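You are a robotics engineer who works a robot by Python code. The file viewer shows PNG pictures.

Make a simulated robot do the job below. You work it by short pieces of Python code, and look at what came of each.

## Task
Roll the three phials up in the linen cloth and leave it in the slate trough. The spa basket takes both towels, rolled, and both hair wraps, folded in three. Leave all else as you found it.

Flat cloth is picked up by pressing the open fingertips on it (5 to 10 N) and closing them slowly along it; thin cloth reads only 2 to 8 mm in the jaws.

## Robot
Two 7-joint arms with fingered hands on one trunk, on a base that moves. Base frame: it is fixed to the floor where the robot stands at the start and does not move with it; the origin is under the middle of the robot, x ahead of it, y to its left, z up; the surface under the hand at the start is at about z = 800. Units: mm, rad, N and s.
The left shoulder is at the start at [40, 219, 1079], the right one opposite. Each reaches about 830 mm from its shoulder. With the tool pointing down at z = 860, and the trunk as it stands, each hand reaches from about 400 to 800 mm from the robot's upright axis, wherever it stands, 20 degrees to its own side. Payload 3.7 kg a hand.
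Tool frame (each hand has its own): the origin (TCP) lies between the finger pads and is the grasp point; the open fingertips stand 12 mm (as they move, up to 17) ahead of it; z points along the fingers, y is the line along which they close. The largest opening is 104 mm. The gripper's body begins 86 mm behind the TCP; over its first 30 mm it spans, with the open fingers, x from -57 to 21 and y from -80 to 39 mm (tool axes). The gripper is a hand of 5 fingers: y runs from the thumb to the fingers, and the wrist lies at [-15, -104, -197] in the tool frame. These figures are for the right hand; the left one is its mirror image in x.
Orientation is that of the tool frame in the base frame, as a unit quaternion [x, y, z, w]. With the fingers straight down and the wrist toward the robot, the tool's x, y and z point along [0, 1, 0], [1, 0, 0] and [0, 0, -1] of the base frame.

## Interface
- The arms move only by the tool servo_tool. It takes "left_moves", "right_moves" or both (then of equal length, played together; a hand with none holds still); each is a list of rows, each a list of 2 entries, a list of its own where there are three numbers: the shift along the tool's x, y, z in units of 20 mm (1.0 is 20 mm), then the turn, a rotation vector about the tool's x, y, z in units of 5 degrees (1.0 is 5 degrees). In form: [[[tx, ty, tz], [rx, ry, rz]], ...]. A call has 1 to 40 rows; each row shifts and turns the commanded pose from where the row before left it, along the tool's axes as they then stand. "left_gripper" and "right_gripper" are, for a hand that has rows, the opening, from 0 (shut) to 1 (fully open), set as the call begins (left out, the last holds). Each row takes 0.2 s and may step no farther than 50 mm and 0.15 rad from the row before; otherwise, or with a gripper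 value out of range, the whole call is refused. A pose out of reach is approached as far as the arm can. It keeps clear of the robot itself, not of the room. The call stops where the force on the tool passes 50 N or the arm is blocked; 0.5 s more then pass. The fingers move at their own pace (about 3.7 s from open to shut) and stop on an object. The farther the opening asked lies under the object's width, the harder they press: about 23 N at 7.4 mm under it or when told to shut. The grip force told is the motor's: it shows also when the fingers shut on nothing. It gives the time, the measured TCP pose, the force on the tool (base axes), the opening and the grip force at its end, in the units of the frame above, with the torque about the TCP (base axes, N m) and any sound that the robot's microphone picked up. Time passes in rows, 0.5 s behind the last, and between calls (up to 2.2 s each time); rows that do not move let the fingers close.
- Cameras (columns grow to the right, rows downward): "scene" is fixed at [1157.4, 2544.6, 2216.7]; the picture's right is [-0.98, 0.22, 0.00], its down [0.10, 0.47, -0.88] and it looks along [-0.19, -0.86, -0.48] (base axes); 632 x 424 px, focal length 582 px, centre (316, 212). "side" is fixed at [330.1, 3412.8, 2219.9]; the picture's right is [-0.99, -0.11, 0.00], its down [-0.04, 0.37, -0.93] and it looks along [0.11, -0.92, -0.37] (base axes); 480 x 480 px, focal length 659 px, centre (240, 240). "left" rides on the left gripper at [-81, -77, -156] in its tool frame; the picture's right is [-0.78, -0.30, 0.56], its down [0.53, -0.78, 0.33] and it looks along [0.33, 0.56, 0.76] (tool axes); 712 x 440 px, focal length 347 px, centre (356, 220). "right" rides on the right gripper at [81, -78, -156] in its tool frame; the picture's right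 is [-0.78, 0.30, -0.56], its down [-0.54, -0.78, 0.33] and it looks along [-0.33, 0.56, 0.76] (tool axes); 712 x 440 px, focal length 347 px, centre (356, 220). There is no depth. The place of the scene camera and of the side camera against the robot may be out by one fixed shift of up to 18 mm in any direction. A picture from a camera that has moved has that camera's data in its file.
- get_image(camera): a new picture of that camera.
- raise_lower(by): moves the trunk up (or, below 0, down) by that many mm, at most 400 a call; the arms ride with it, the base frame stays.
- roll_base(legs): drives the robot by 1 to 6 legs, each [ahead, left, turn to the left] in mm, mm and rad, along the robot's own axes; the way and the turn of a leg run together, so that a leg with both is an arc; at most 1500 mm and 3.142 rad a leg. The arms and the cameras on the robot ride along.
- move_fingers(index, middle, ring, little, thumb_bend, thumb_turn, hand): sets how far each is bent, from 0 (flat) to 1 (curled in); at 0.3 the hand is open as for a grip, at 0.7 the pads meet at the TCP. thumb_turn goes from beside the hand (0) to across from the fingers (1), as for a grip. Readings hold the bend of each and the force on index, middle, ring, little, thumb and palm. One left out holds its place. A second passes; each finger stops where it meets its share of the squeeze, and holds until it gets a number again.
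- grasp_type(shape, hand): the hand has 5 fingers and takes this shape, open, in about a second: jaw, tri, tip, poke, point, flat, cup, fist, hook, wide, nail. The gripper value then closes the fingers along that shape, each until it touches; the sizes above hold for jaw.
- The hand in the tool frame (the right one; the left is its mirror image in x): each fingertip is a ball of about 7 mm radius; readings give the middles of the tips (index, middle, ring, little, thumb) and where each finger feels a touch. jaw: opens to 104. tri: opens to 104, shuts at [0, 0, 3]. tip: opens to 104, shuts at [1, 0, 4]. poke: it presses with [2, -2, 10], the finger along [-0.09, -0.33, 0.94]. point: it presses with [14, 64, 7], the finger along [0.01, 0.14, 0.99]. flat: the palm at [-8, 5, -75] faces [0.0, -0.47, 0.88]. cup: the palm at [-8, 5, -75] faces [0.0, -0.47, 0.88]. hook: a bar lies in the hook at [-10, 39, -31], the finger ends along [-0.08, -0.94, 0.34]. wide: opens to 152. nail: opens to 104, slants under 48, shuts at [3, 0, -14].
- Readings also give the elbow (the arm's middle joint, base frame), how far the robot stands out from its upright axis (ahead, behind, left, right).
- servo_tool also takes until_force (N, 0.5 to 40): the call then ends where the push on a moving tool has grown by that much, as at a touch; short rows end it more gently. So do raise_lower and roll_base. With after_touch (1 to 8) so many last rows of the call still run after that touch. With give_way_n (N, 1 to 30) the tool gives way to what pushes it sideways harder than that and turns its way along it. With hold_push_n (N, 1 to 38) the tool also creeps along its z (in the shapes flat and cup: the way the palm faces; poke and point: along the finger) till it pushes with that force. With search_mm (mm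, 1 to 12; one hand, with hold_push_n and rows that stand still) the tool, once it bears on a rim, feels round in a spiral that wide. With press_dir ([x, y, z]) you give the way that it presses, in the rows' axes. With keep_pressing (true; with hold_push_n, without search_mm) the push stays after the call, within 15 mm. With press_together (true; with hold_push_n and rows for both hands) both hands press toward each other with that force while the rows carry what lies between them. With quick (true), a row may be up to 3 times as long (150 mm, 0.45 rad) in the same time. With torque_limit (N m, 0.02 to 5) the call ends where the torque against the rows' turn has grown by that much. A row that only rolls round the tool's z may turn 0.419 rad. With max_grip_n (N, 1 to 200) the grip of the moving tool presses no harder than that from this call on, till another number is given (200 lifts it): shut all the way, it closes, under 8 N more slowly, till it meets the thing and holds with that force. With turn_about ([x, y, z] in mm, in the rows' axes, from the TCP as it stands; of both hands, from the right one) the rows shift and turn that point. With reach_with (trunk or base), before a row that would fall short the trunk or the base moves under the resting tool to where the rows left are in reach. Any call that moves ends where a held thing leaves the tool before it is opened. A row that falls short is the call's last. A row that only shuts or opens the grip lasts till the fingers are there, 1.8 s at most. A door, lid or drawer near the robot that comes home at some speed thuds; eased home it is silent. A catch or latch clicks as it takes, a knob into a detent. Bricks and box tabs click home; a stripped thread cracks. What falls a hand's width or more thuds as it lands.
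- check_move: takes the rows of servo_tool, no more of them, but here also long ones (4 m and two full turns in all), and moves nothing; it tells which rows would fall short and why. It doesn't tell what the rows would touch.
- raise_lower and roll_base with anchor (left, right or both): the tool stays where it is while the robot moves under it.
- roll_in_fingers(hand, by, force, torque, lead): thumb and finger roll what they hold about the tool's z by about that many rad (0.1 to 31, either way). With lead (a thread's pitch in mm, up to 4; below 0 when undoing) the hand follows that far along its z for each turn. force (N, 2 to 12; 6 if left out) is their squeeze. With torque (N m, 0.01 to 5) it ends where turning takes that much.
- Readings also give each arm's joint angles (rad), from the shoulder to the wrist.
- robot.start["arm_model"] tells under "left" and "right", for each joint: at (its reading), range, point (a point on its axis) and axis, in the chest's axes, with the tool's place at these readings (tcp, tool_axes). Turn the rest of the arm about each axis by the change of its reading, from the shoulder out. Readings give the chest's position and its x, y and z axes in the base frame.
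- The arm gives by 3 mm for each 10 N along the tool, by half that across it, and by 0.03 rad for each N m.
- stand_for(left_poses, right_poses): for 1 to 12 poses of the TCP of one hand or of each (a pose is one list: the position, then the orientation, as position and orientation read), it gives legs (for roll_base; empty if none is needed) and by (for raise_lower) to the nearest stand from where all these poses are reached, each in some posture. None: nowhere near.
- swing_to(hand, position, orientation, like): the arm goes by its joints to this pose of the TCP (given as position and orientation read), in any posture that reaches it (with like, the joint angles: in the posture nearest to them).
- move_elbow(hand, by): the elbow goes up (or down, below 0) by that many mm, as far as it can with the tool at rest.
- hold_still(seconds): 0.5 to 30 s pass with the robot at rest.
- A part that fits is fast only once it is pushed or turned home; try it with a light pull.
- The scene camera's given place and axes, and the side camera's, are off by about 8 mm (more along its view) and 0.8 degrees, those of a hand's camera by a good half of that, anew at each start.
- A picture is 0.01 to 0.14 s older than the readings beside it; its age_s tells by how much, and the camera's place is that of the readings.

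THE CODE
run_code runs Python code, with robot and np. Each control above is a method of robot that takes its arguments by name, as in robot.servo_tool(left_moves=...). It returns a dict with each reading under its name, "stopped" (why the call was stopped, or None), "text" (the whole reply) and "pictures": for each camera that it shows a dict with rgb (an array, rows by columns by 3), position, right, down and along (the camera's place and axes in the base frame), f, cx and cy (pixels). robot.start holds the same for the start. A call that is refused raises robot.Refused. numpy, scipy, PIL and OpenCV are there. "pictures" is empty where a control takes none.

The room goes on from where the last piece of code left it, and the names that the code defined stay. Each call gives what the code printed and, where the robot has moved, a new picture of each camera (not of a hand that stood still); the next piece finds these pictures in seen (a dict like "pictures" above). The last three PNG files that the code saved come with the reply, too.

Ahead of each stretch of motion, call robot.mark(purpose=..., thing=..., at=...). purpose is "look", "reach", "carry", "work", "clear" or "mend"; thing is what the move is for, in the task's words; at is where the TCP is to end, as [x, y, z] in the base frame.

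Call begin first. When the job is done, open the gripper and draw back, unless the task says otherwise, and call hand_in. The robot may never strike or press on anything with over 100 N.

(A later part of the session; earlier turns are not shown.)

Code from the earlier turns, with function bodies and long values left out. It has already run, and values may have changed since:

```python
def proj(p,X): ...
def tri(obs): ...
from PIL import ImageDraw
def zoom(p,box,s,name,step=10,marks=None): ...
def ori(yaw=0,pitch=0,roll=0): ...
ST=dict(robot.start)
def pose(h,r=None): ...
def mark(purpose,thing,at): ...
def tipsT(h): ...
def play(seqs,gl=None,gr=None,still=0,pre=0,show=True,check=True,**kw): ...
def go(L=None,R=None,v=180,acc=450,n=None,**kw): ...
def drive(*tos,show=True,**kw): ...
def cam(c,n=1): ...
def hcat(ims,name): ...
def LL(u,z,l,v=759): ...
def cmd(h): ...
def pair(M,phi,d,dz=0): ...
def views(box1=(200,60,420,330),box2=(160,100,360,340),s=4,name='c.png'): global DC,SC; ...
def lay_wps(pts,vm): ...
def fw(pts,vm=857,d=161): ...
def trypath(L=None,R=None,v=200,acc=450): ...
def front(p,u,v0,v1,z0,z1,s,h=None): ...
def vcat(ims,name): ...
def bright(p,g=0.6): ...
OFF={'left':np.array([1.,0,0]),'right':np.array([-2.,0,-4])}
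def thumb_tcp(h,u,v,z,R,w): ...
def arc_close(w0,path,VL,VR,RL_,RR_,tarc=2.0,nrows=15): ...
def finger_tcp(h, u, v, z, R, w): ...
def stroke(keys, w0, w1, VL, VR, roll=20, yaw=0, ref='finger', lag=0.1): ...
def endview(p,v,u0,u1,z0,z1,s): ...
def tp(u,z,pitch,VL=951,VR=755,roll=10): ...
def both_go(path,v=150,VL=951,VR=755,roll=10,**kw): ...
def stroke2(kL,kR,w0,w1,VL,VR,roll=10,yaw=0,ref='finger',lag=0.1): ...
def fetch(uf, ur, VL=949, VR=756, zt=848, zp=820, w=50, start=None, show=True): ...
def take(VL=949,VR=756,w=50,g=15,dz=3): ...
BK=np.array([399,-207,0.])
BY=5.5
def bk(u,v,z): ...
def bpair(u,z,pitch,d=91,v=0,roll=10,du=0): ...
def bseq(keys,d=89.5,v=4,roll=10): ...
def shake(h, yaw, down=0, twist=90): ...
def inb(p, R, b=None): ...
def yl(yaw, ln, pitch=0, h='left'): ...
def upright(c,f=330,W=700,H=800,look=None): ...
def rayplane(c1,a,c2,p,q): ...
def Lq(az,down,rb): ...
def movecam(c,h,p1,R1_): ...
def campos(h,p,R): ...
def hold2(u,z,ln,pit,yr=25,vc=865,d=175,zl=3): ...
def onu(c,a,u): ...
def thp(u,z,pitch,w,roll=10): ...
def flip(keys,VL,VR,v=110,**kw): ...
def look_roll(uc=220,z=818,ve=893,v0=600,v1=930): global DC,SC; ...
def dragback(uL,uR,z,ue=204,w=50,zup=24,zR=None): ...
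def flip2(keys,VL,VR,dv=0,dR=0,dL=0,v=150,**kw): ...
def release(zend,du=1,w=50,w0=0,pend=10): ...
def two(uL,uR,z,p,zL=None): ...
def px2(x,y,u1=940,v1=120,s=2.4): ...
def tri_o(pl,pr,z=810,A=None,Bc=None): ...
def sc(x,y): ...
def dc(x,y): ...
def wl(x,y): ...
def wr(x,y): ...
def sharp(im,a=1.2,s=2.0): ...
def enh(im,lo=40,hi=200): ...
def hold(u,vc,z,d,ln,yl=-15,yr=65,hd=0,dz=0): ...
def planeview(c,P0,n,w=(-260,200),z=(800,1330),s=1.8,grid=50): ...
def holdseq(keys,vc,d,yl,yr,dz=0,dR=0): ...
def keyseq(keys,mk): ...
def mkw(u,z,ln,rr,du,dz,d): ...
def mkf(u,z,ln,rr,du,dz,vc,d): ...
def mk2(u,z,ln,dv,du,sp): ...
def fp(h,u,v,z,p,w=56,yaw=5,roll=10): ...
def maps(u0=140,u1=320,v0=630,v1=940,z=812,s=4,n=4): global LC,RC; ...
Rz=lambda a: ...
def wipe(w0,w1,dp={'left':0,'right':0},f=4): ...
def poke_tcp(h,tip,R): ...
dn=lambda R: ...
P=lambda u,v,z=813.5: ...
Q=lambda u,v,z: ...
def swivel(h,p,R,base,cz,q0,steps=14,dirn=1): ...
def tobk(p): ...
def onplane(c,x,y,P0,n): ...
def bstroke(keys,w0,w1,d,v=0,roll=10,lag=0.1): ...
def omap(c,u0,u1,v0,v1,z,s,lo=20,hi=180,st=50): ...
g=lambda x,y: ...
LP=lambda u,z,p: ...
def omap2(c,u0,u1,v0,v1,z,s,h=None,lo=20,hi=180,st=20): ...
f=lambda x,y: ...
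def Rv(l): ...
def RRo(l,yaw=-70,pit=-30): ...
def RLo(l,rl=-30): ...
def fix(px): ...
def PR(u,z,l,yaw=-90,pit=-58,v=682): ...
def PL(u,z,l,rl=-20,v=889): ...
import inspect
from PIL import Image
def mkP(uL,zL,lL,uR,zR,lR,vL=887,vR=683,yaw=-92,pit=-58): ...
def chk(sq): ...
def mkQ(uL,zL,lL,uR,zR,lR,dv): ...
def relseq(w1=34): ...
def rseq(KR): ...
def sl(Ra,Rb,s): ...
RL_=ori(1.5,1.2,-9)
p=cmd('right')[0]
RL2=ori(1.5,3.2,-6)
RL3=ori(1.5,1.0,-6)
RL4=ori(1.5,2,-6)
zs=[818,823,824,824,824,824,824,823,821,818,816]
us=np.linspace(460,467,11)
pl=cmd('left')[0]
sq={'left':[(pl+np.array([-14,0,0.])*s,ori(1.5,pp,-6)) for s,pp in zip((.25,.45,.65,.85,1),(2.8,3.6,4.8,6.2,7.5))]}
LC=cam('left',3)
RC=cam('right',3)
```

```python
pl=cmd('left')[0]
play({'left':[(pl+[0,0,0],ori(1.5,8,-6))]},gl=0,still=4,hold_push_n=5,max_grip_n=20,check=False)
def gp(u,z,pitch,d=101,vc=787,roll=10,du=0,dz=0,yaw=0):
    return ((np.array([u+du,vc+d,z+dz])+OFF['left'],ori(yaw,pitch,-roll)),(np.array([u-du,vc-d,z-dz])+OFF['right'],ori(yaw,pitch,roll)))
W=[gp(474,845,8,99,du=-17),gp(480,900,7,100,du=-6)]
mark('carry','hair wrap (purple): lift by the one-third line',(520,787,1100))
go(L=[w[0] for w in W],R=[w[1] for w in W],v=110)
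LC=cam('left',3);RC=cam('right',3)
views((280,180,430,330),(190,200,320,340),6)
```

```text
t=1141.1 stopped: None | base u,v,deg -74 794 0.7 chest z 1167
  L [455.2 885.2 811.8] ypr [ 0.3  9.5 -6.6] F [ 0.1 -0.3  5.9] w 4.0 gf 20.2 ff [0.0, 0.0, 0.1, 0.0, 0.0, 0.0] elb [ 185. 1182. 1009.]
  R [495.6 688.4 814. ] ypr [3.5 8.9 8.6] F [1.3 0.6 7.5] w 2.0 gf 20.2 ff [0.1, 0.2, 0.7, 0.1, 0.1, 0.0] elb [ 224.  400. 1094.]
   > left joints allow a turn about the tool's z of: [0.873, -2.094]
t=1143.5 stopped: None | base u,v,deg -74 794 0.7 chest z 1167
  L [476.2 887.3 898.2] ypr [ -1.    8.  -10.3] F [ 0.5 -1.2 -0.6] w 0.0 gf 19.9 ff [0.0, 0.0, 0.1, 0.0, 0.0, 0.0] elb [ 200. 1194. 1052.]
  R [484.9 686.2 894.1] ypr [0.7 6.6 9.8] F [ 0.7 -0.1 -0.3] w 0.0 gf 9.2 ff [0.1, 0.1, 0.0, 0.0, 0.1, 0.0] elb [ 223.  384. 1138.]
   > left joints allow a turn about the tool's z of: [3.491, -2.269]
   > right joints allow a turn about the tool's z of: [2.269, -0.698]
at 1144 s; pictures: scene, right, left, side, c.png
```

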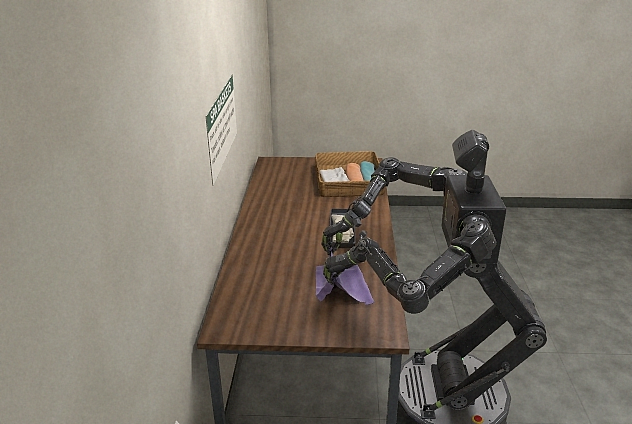

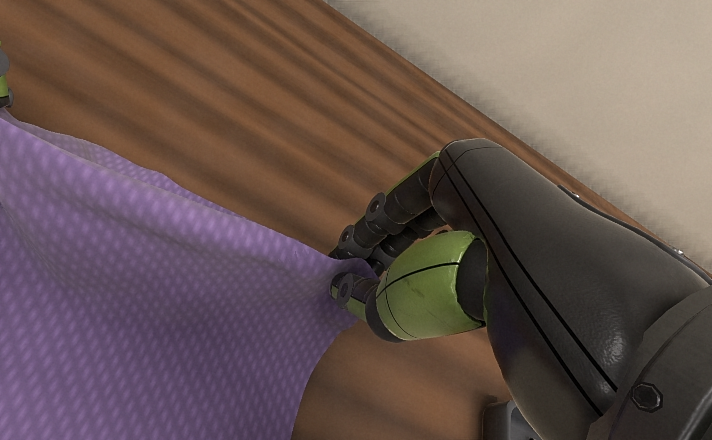

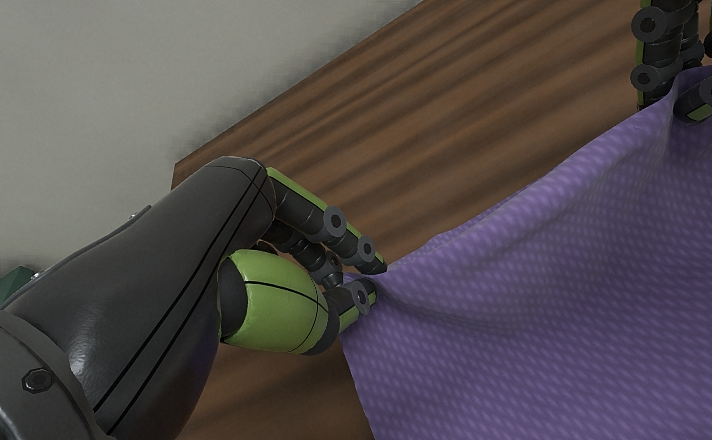

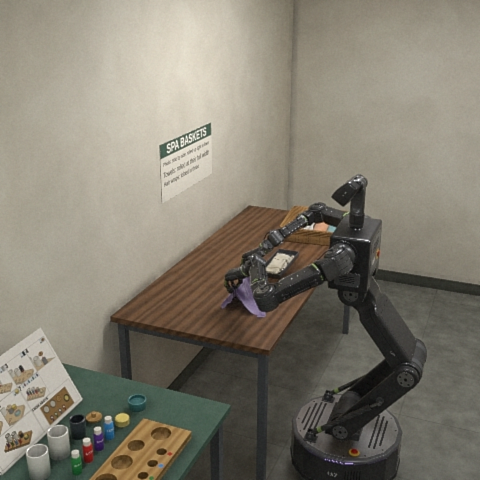

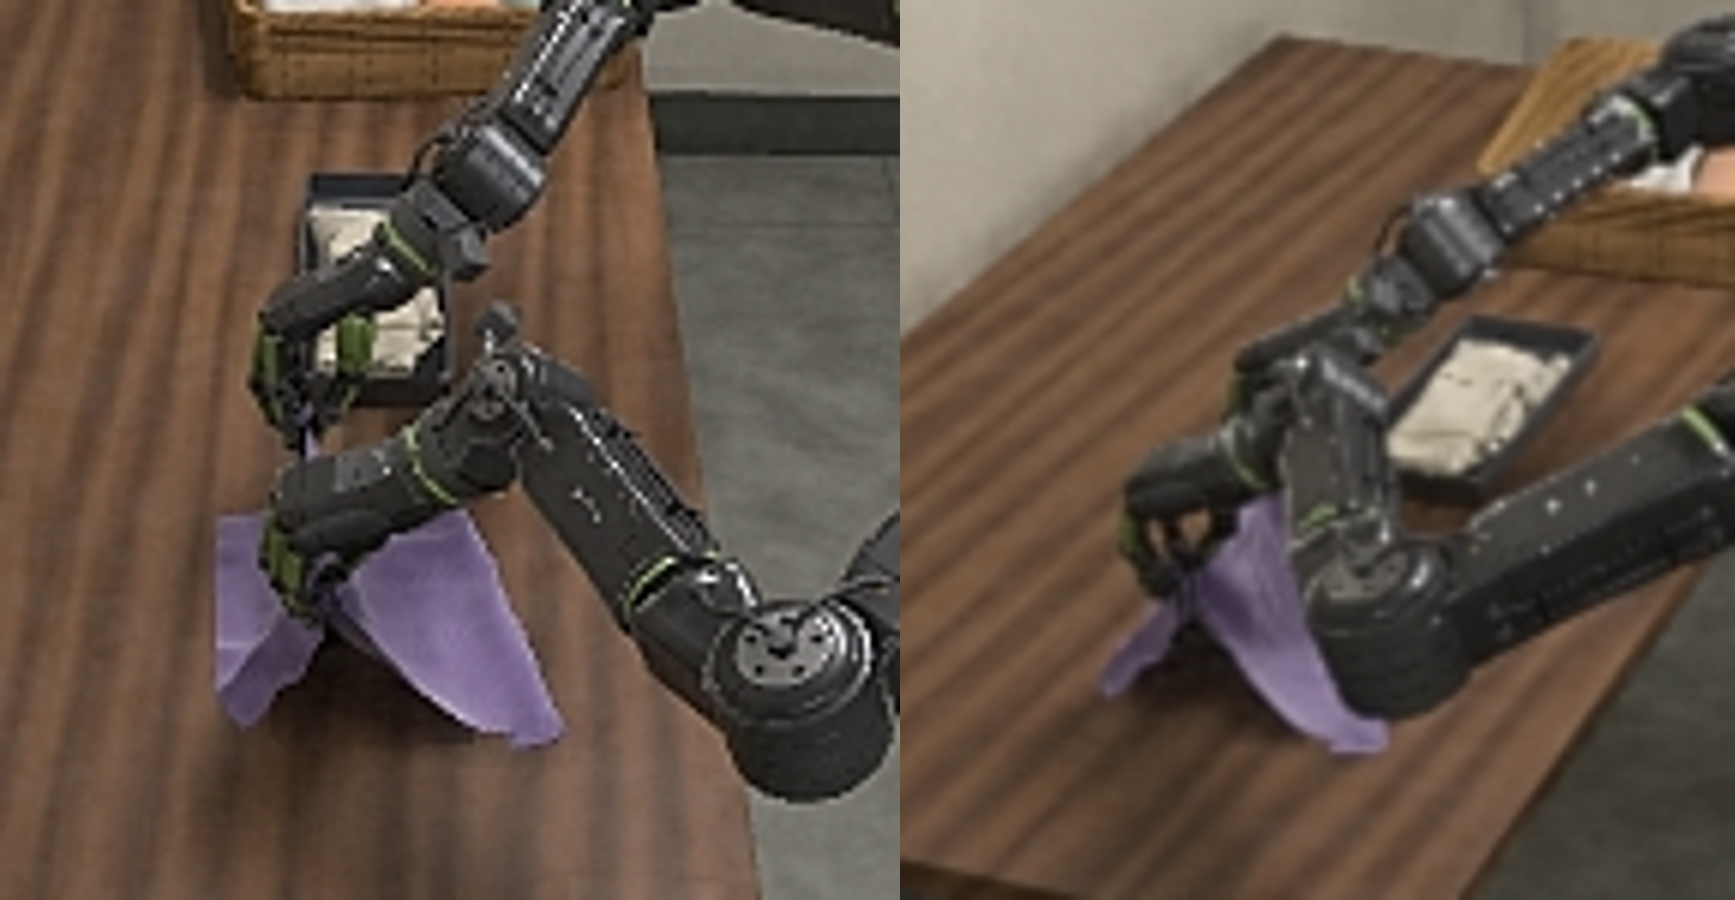

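```python
W=[gp(490,980,8,100.5,du=-1),gp(510,1060,10,100.5),gp(520,1100,10,100.5)]
go(L=[w[0] for w in W],R=[w[1] for w in W],v=130,still=2)
LC=cam('left',3);RC=cam('right',3)
views((260,150,410,320),(180,180,320,340),6)
print(ST['right_bend'],ST['left_bend'])
```

```text
t=1146.5 stopped: None | base u,v,deg -74 794 0.7 chest z 1166
  L [ 521.   887.8 1101. ] ypr [ -1.1  11.1 -10.2] F [ 0.5 -1.1 -0.9] w 0.0 gf 19.6 ff [0.0, 0.0, 0.0, 0.0, 0.0, 0.1] elb [ 243. 1169. 1147.]
  R [ 520.5  688.9 1097.5] ypr [0.6 9.4 9.9] F [ 0.6 -0.4 -0.3] w 0.0 gf 8.9 ff [0.1, 0.0, 0.1, 0.0, 0.0, 0.0] elb [ 223.  396. 1232.]
   > left joints allow a turn about the tool's z of: [2.269, -2.094]
   > right joints allow a turn about the tool's z of: [2.094, -2.269]
[0.68, 0.7, 0.72, 0.72, 0.71, 1.0] [0.67, 0.71, 0.72, 0.72, 0.7, 1.0]
at 1149 s; pictures: scene, right, left, side, c.png
```

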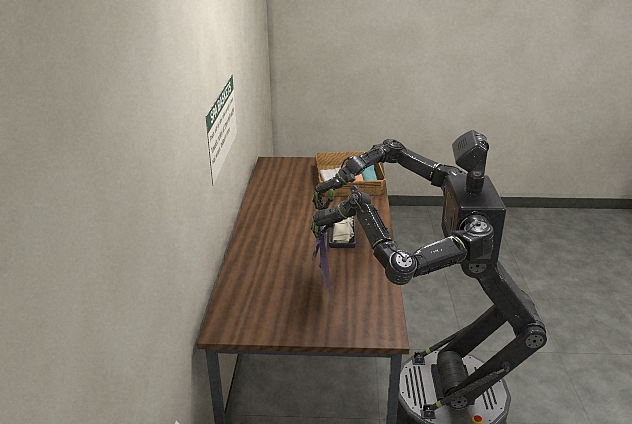

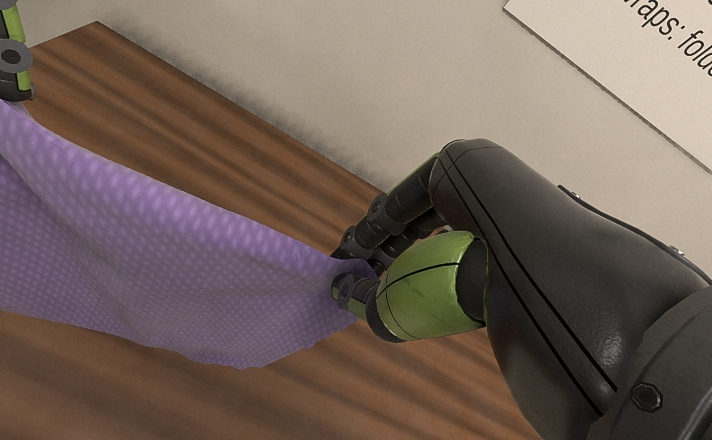

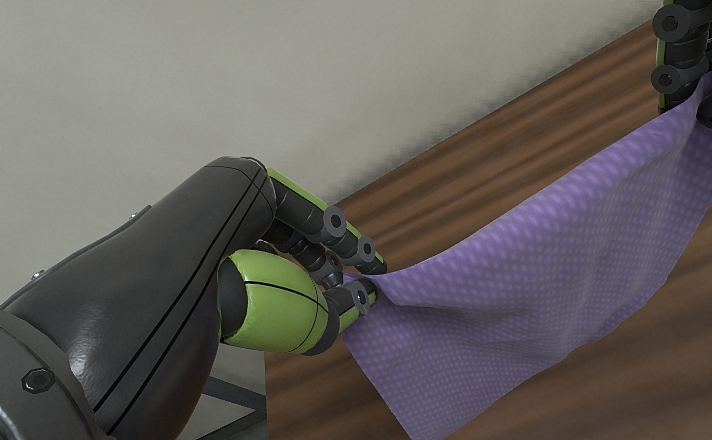

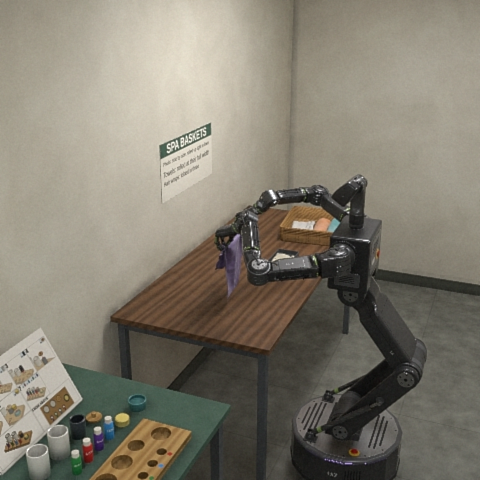

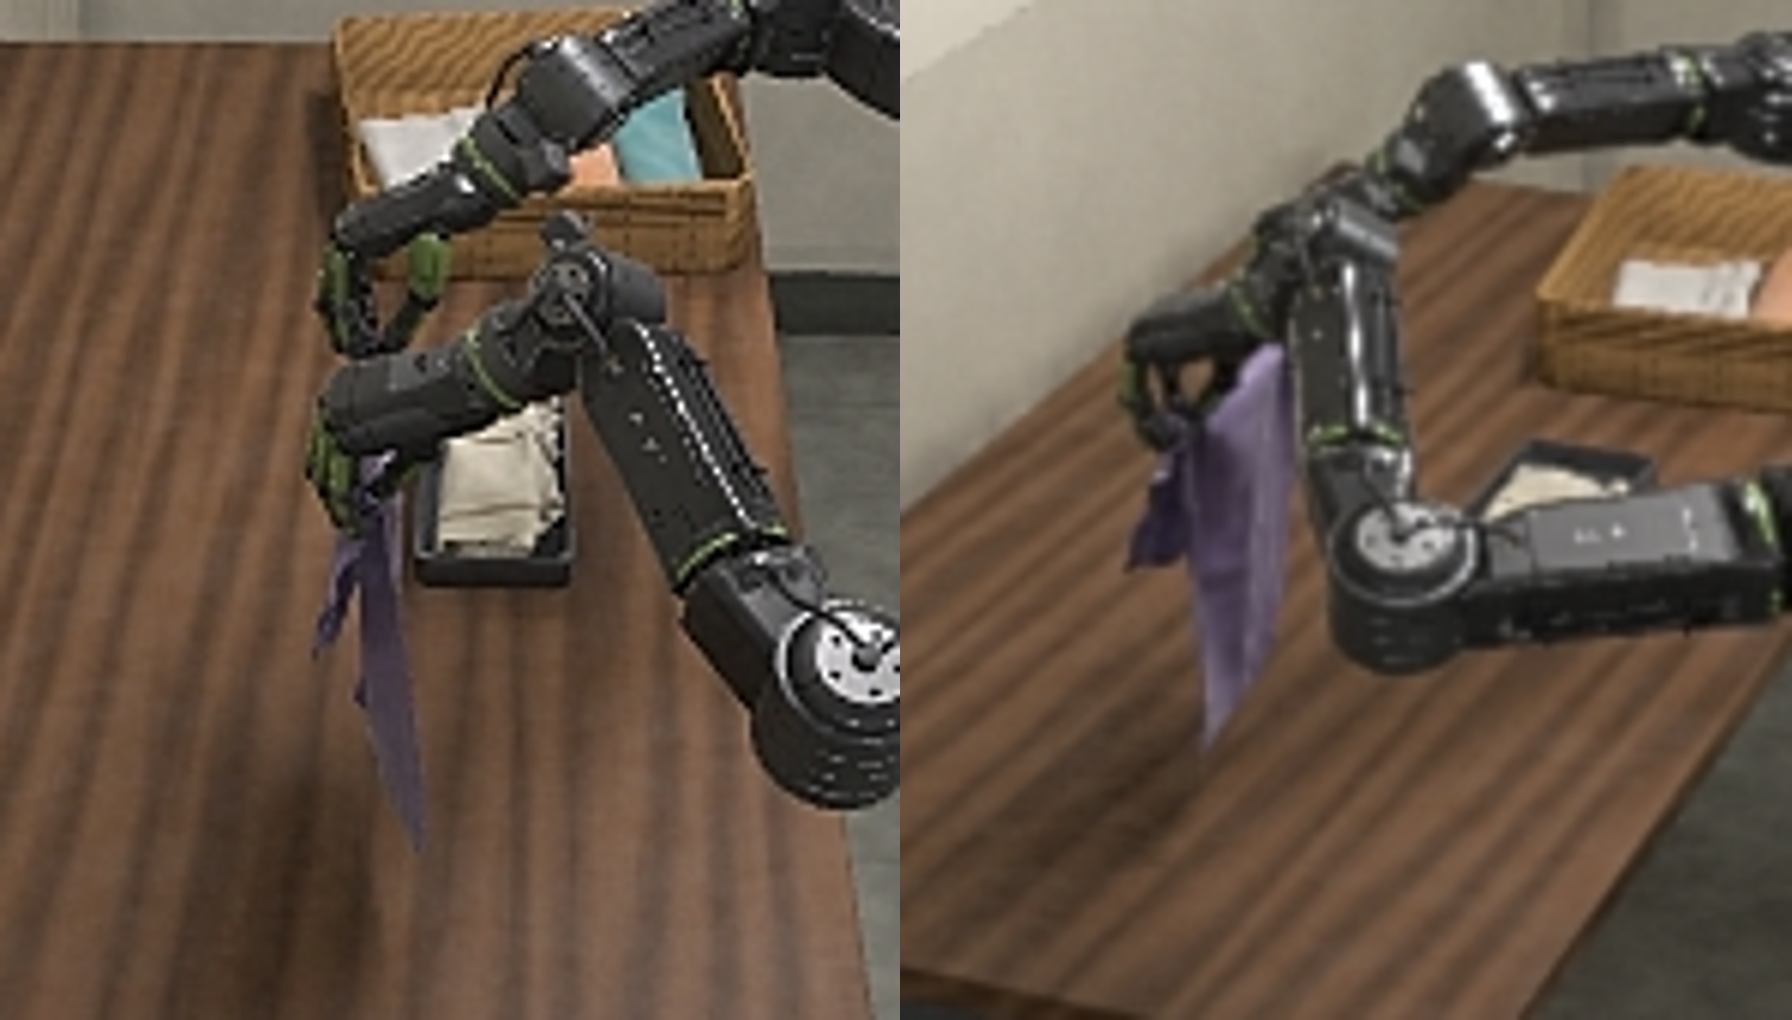

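```python
SC=cam('scene',6);DC=cam('side',6);LC=cam('left',4);RC=cam('right',4)
s2=6*170/160
def tt(a,b): return tri([(SC,260+a[0]/6,150+a[1]/6),(DC,180+(b[0]-900)/s2,180+b[1]/s2)])
print('low L',tt((420,853),(1208,752)),'flap L',tt((315,660),(1128,570)))
tl=tipsT('left'); print(tl, tipsT('right'))
for c,n in((SC,'S'),(DC,'D')):
    print(n,[np.round(proj(c,p),1) for p in tl[[0,1,4]]])
hcat([zoom(SC,(290,190,360,310),9,None,step=10),zoom(DC,(200,210,270,310),10.8,None,step=10)],'c.png')
Image.fromarray(LC['rgb'].astype(np.uint8)).resize((1424,880),Image.LANCZOS).save('a.png');Image.fromarray(RC['rgb'].astype(np.uint8)).resize((1424,880),Image.LANCZOS).save('b.png')
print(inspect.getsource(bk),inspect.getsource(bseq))
```

```text
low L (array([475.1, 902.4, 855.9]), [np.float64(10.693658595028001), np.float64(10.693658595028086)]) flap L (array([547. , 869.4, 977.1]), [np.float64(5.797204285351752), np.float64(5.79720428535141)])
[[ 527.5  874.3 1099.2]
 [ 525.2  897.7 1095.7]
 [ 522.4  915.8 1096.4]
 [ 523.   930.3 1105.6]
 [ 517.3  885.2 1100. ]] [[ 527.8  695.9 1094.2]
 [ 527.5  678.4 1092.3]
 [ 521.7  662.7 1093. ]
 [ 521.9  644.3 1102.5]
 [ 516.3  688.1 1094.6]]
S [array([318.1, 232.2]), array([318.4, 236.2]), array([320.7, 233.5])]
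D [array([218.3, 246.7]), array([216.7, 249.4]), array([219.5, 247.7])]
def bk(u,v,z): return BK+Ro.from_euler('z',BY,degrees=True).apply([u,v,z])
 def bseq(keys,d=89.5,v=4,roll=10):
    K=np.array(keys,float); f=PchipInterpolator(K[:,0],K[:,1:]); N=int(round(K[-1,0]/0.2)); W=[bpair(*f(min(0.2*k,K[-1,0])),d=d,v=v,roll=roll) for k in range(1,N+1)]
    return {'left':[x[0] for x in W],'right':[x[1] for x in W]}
at 1149 s; pictures: c.png, a.png, b.png
```

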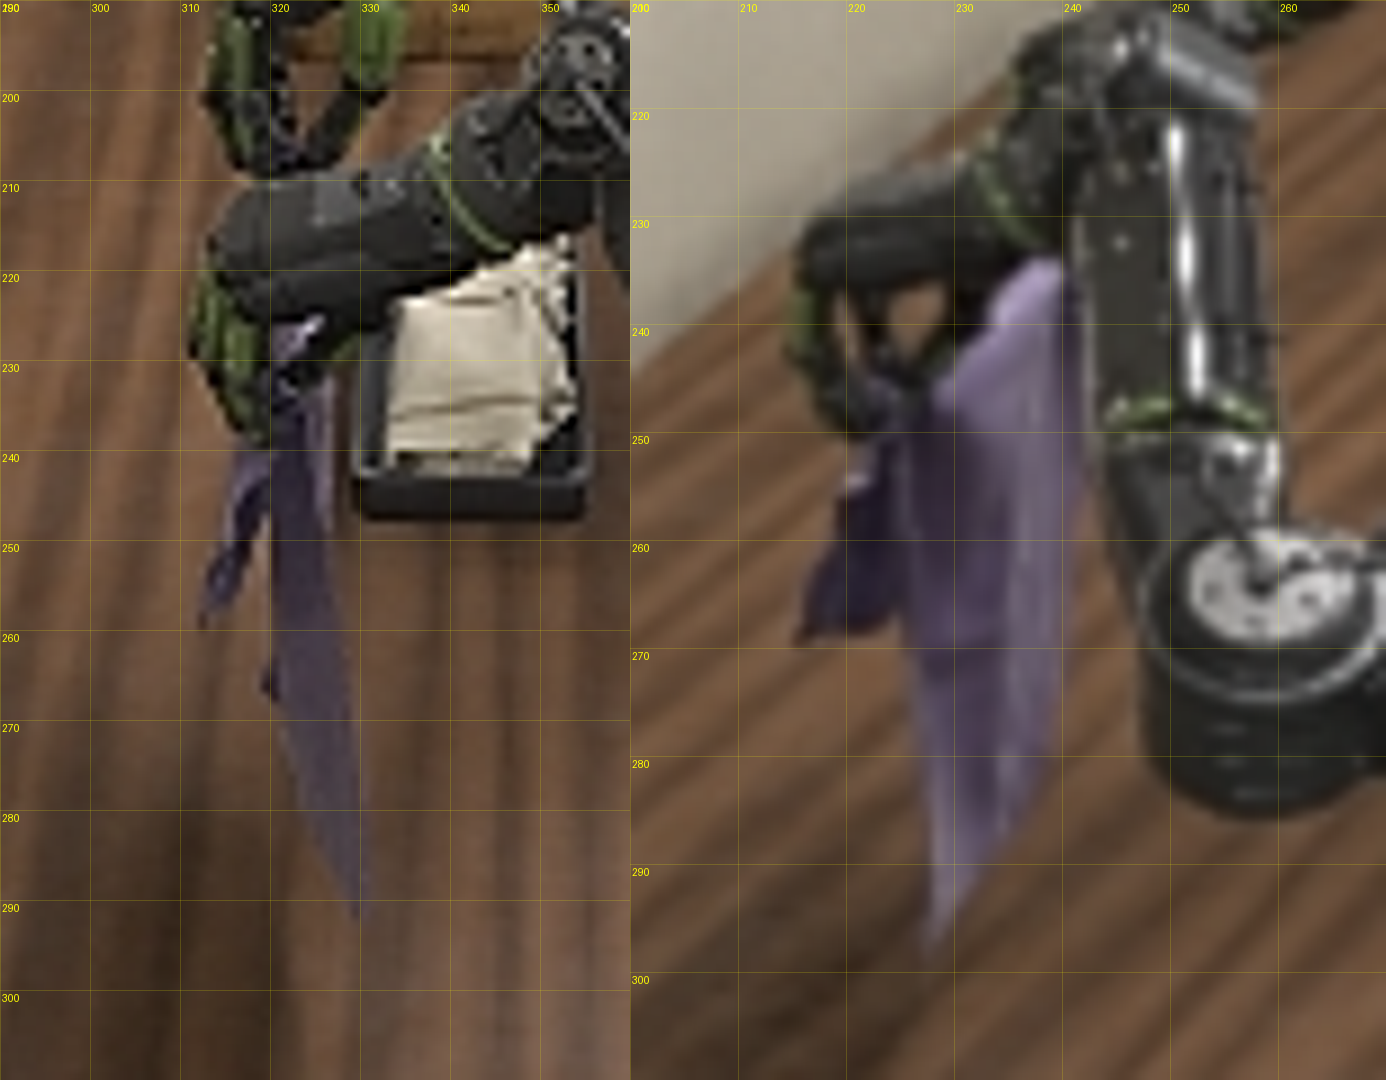

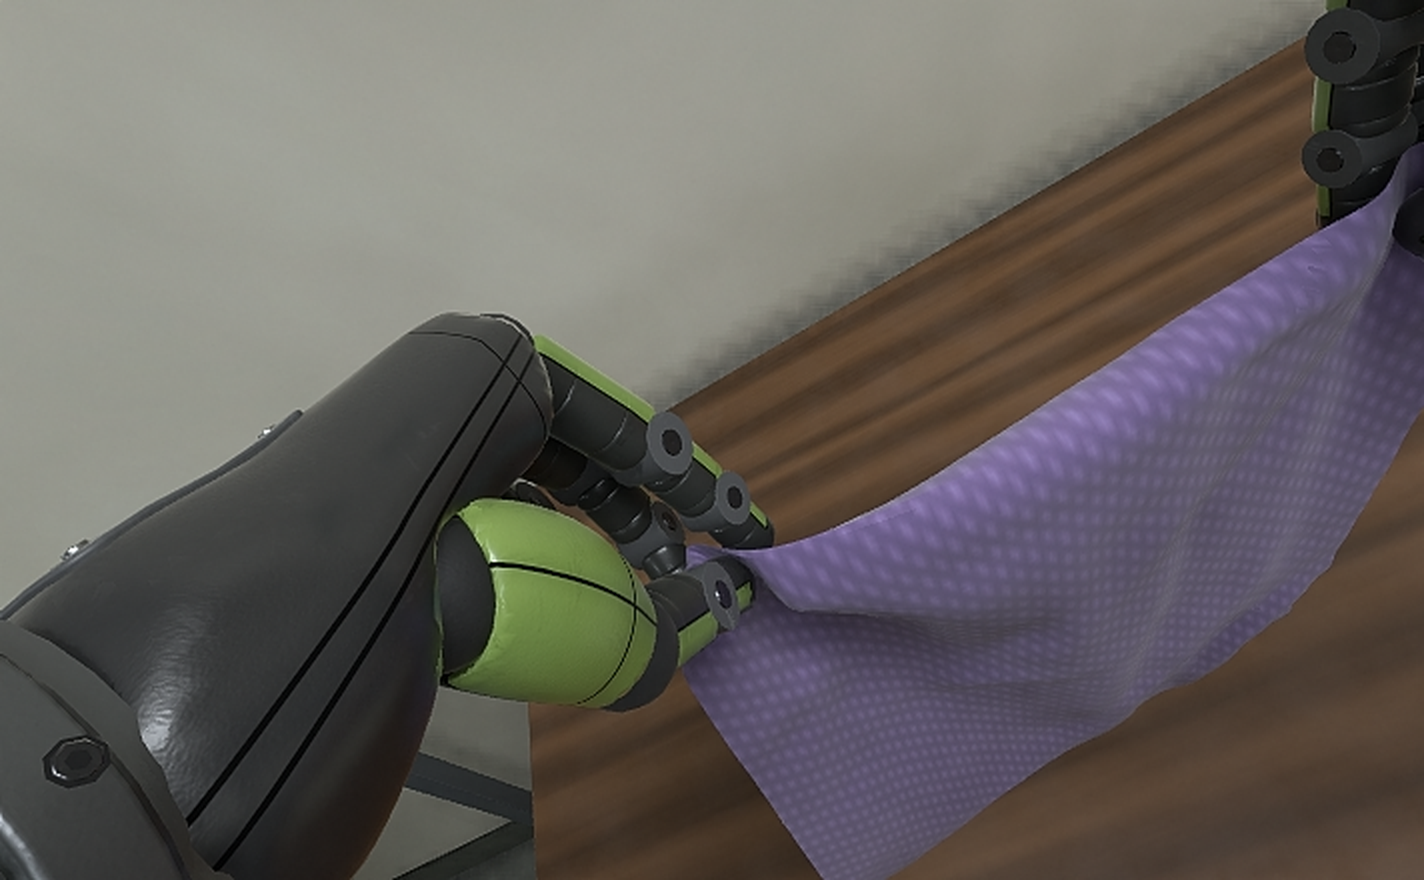

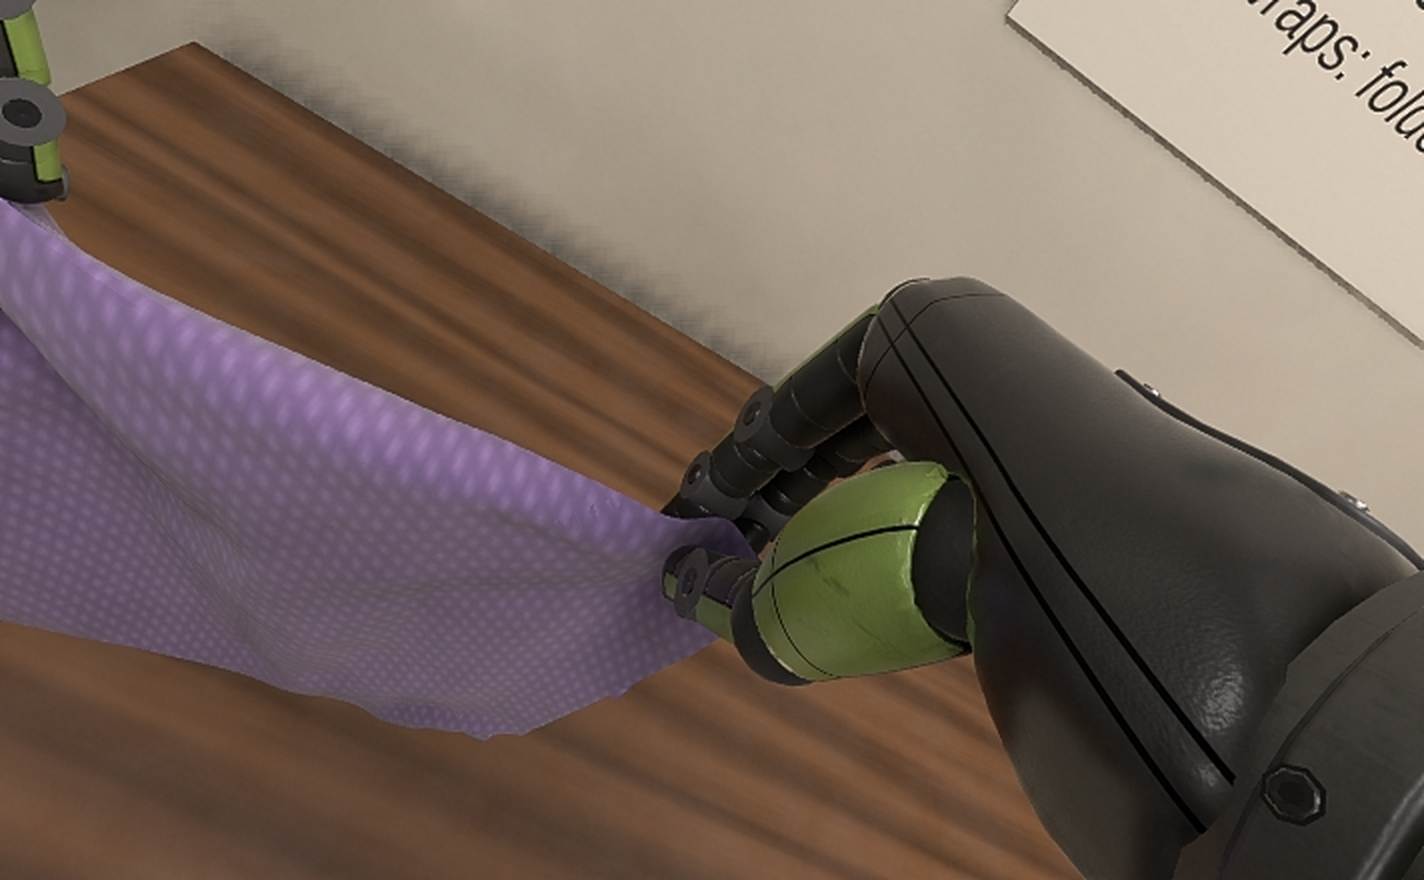

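```python
W=[gp(522,1135,12,101.5),gp(524,1168,14,102.5)]
mark('carry','hair wrap (purple): to the basket',(452,-205,1168))
go(L=[w[0] for w in W],R=[w[1] for w in W],v=110,still=2)
LC=cam('left',3);RC=cam('right',3)
views((260,130,410,300),(180,160,320,320),6)
```

```text
t=1150.4 stopped: None | base u,v,deg -74 794 0.7 chest z 1168
  L [ 528.3  888.7 1167.4] ypr [ -1.2  14.9 -10. ] F [ 0.4 -1.2 -0.7] w 0.0 gf 19.9 ff [0.0, 0.0, 0.1, 0.1, 0.0, 0.0] elb [ 247. 1161. 1183.]
  R [ 524.4  684.1 1164.8] ypr [ 0.7 13.5  9.7] F [ 0.3 -0.3 -0.2] w 0.0 gf 9.3 ff [0.1, 0.0, 0.0, 0.1, 0.1, 0.1] elb [ 217.  397. 1259.]
   > left joints allow a turn about the tool's z of: [2.094, -1.92]
   > right joints allow a turn about the tool's z of: [2.094, -2.094]
at 1158 s; pictures: scene, right, left, side, c.png
```

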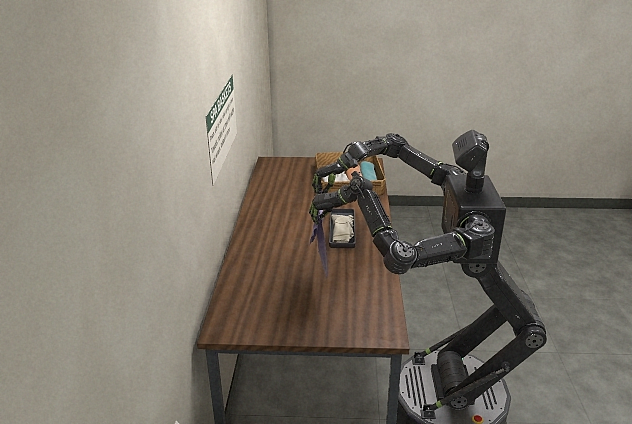

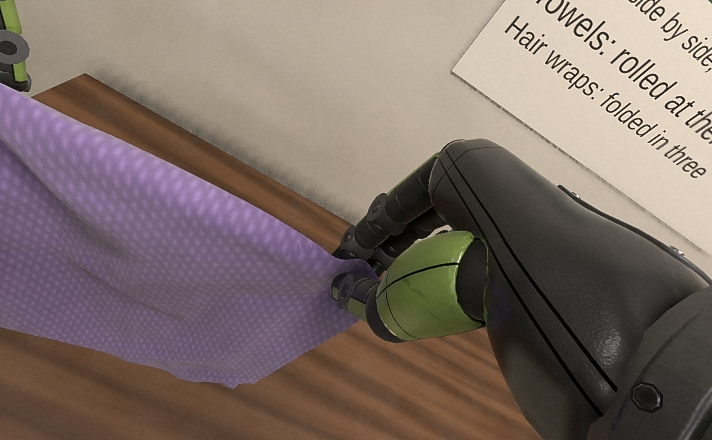

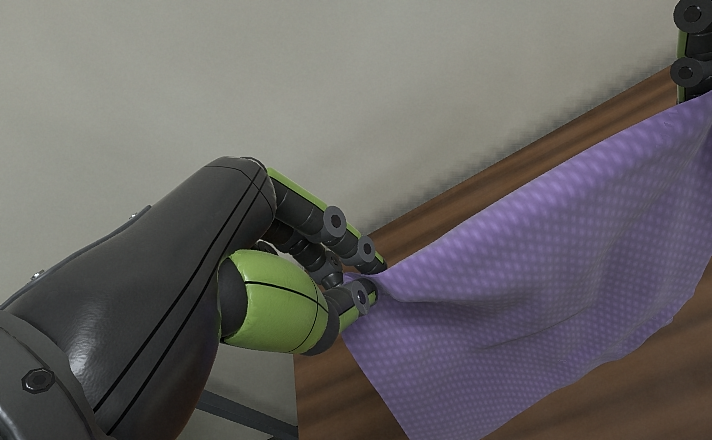

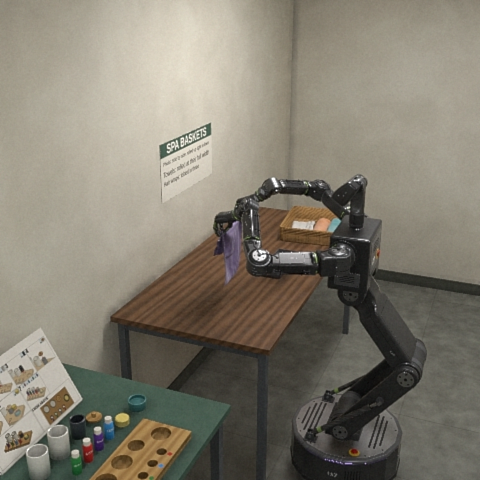

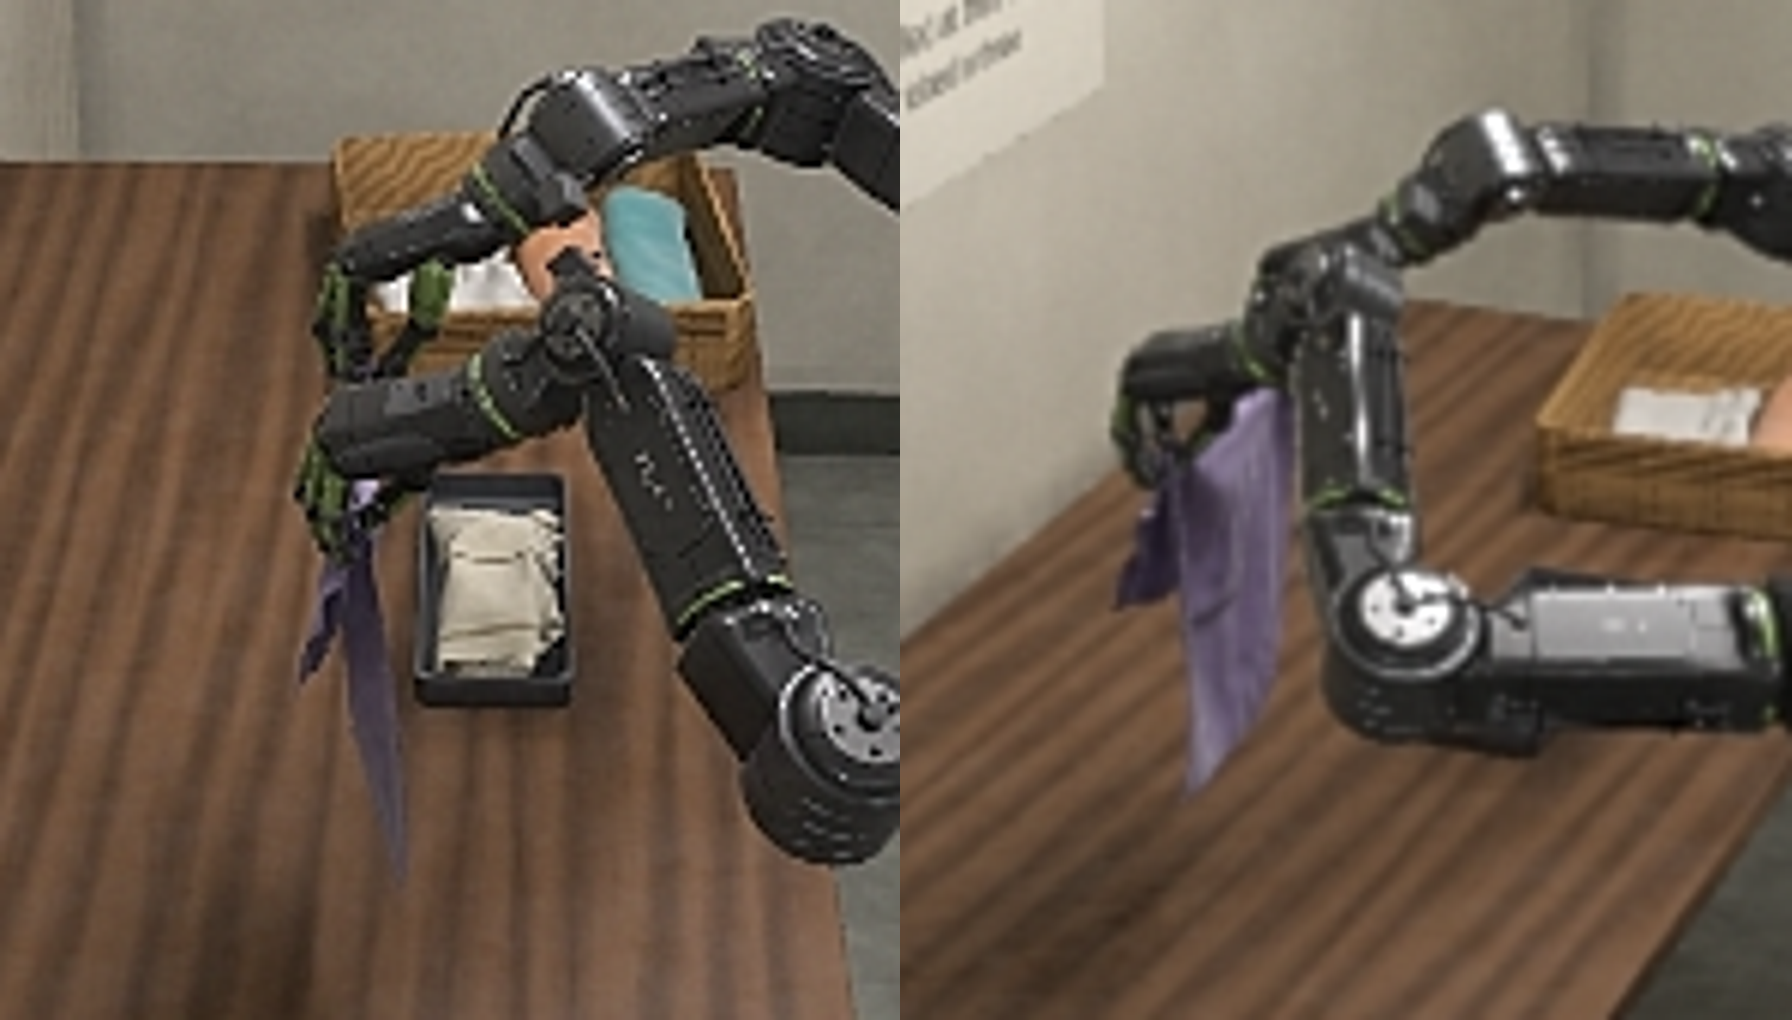

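```python
drive((-135,-261,5.5))
LC=cam('left',3);RC=cam('right',3)
views((280,70,420,220),(250,120,370,260),6)
print(tobk(pose('left')[0]-OFF['left']),tobk(pose('right')[0]-OFF['right']))
```

```text
t=1167.6 stopped: None | base u,v,deg -134 -263 5.4 chest z 1167
  L [ 454.7 -115.8 1167.4] ypr [  3.8  14.9 -10. ] F [ 0.7 -1.4 -0.7] w 0.0 gf 19.8 ff [0.1, 0.0, 0.0, 0.1, 0.0, 0.0] elb [ 151.  133. 1182.]
  R [ 469.  -320.  1164.7] ypr [ 5.6 13.4  9.8] F [ 0.4 -0.2 -0.1] w 0.0 gf 9.9 ff [0.0, 0.0, 0.0, 0.1, 0.0, 0.0] elb [ 188. -632. 1258.]
[  59.2   86.  1167.4] [  59.9 -119.2 1167.7]
at 1168 s; pictures: scene, right, left, side, c.png
```

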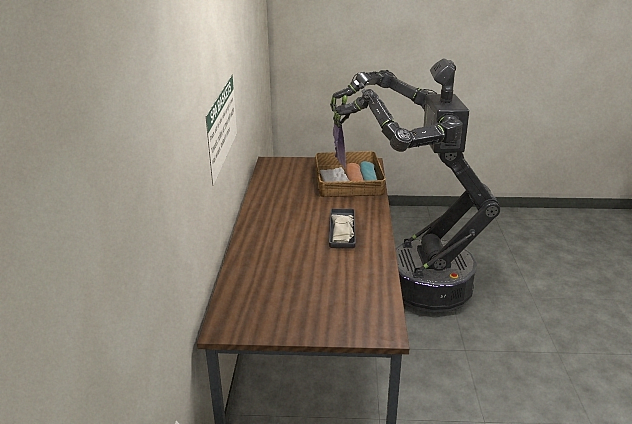

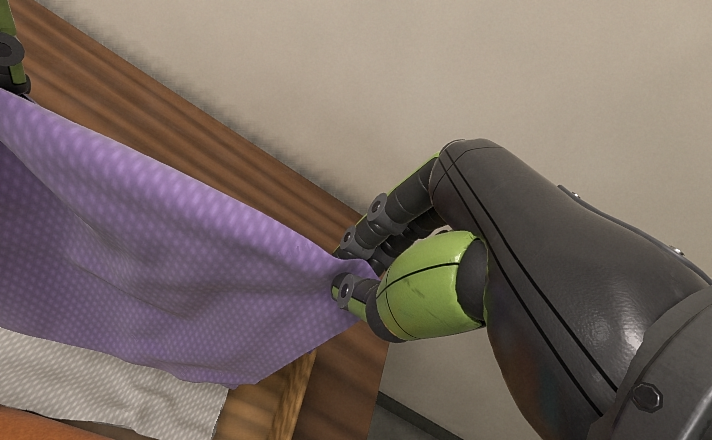

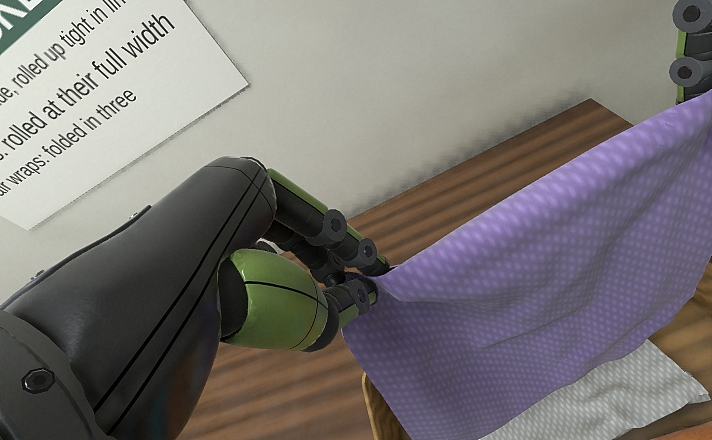

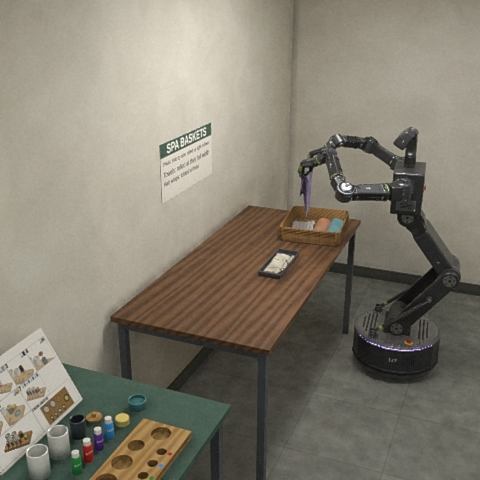

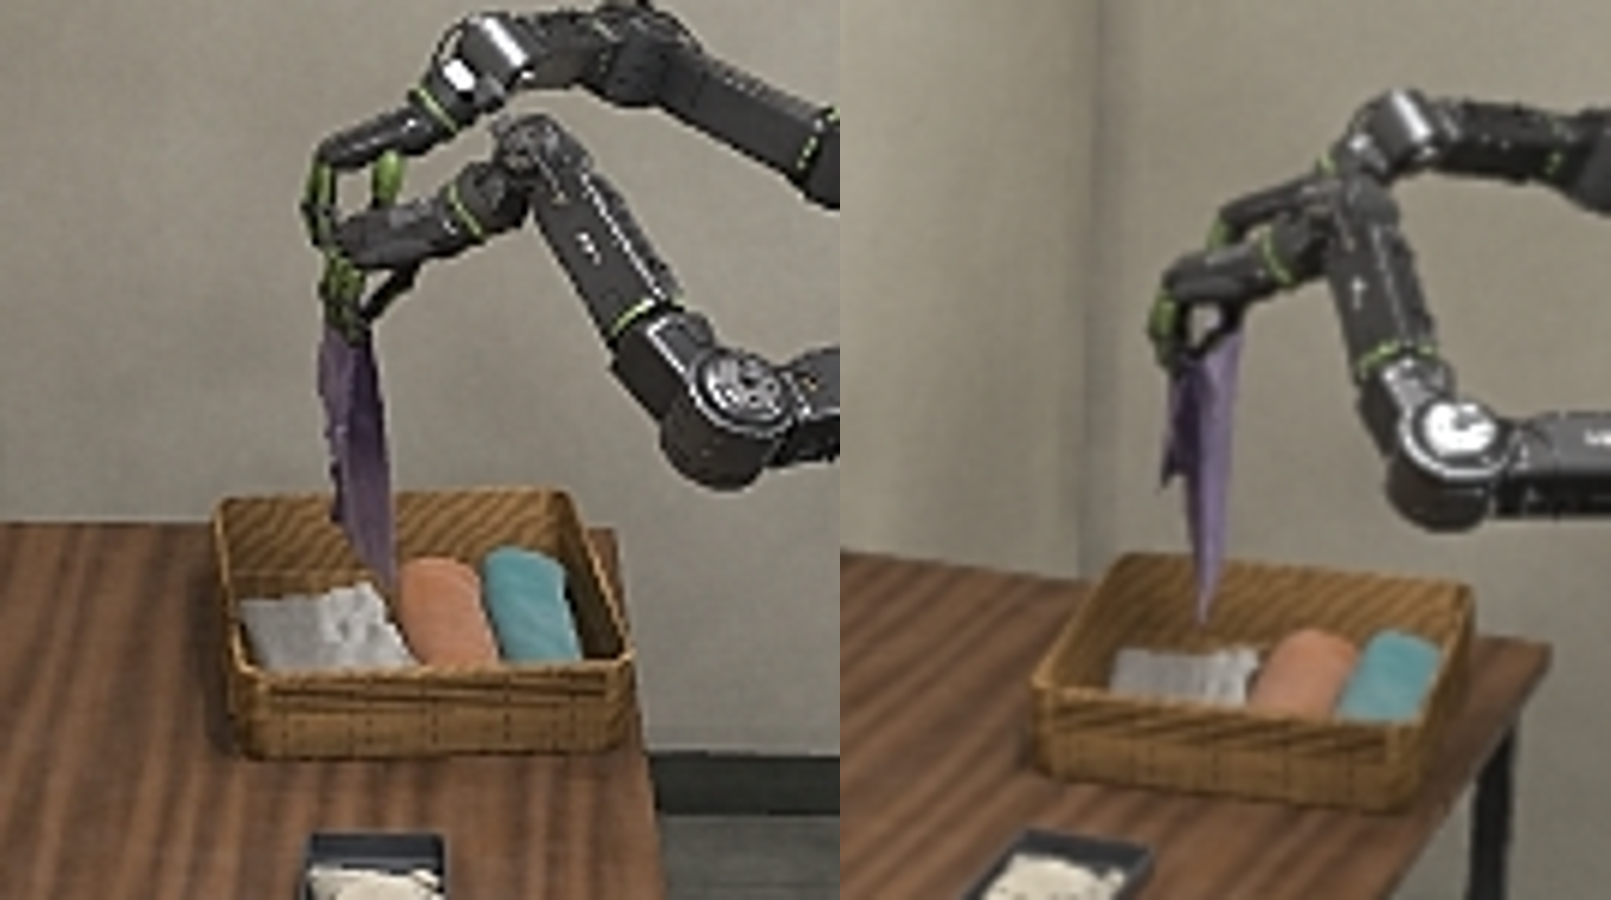

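```python
import cv2
def bmap(c,z,u0=-120,u1=220,v0=-220,v1=220,s=2.5,lo=15,hi=210,st=20,h=None):
    us=u1-(np.arange(int((u1-u0)*s))+.5)/s; vs=v1-(np.arange(int((v1-v0)*s))+.5)/s
    U,V=np.meshgrid(us,vs,indexing='ij'); a=np.radians(BY)
    P=np.stack([BK[0]+U*np.cos(a)-V*np.sin(a),BK[1]+U*np.sin(a)+V*np.cos(a),np.full_like(U,z)],-1)-c['position']
    d=P@c['along']; x=c['cx']+c['f']*(P@c['right'])/d; y=c['cy']+c['f']*(P@c['down'])/d
    x[d<=0]=-10
    im=Image.fromarray(cv2.remap(np.clip((c['rgb'].astype(np.float32)-lo)*255/(hi-lo),0,255).astype(np.uint8),(x-.5).astype(np.float32),(y-.5).astype(np.float32),cv2.INTER_CUBIC))
    dr=ImageDraw.Draw(im,'RGBA')
    for u in range(u0+(-u0)%st,u1,st): dr.line([(0,(u1-u)*s),(im.width,(u1-u)*s)],fill=(255,255,0,55)); dr.text((2,(u1-u)*s-11),str(u),fill=(255,255,0,255))
    for v in range(v0+(-v0)%st,v1,st): dr.line([((v1-v)*s,0),((v1-v)*s,im.height)],fill=(255,255,0,55)); dr.text(((v1-v)*s+2,2),str(v),fill=(255,255,0,255))
    if h:
        for t in tipsT(h):
            t=tobk(t); x=(v1-t[1])*s;y=(u1-t[0])*s; dr.ellipse([x-7*s,y-7*s,x+7*s,y+7*s],outline=(255,0,0))
    return im
LC=cam('left',4);RC=cam('right',4);SC=cam('scene',6)
bmap(LC,915).save('a.png'); bmap(RC,915).save('b.png')
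hcat([bmap(SC,815,-200,200,-220,220,2),bmap(SC,890,-200,200,-220,220,2)],'c.png')
```

```text
at 1168 s; pictures: a.png, b.png, c.png
```

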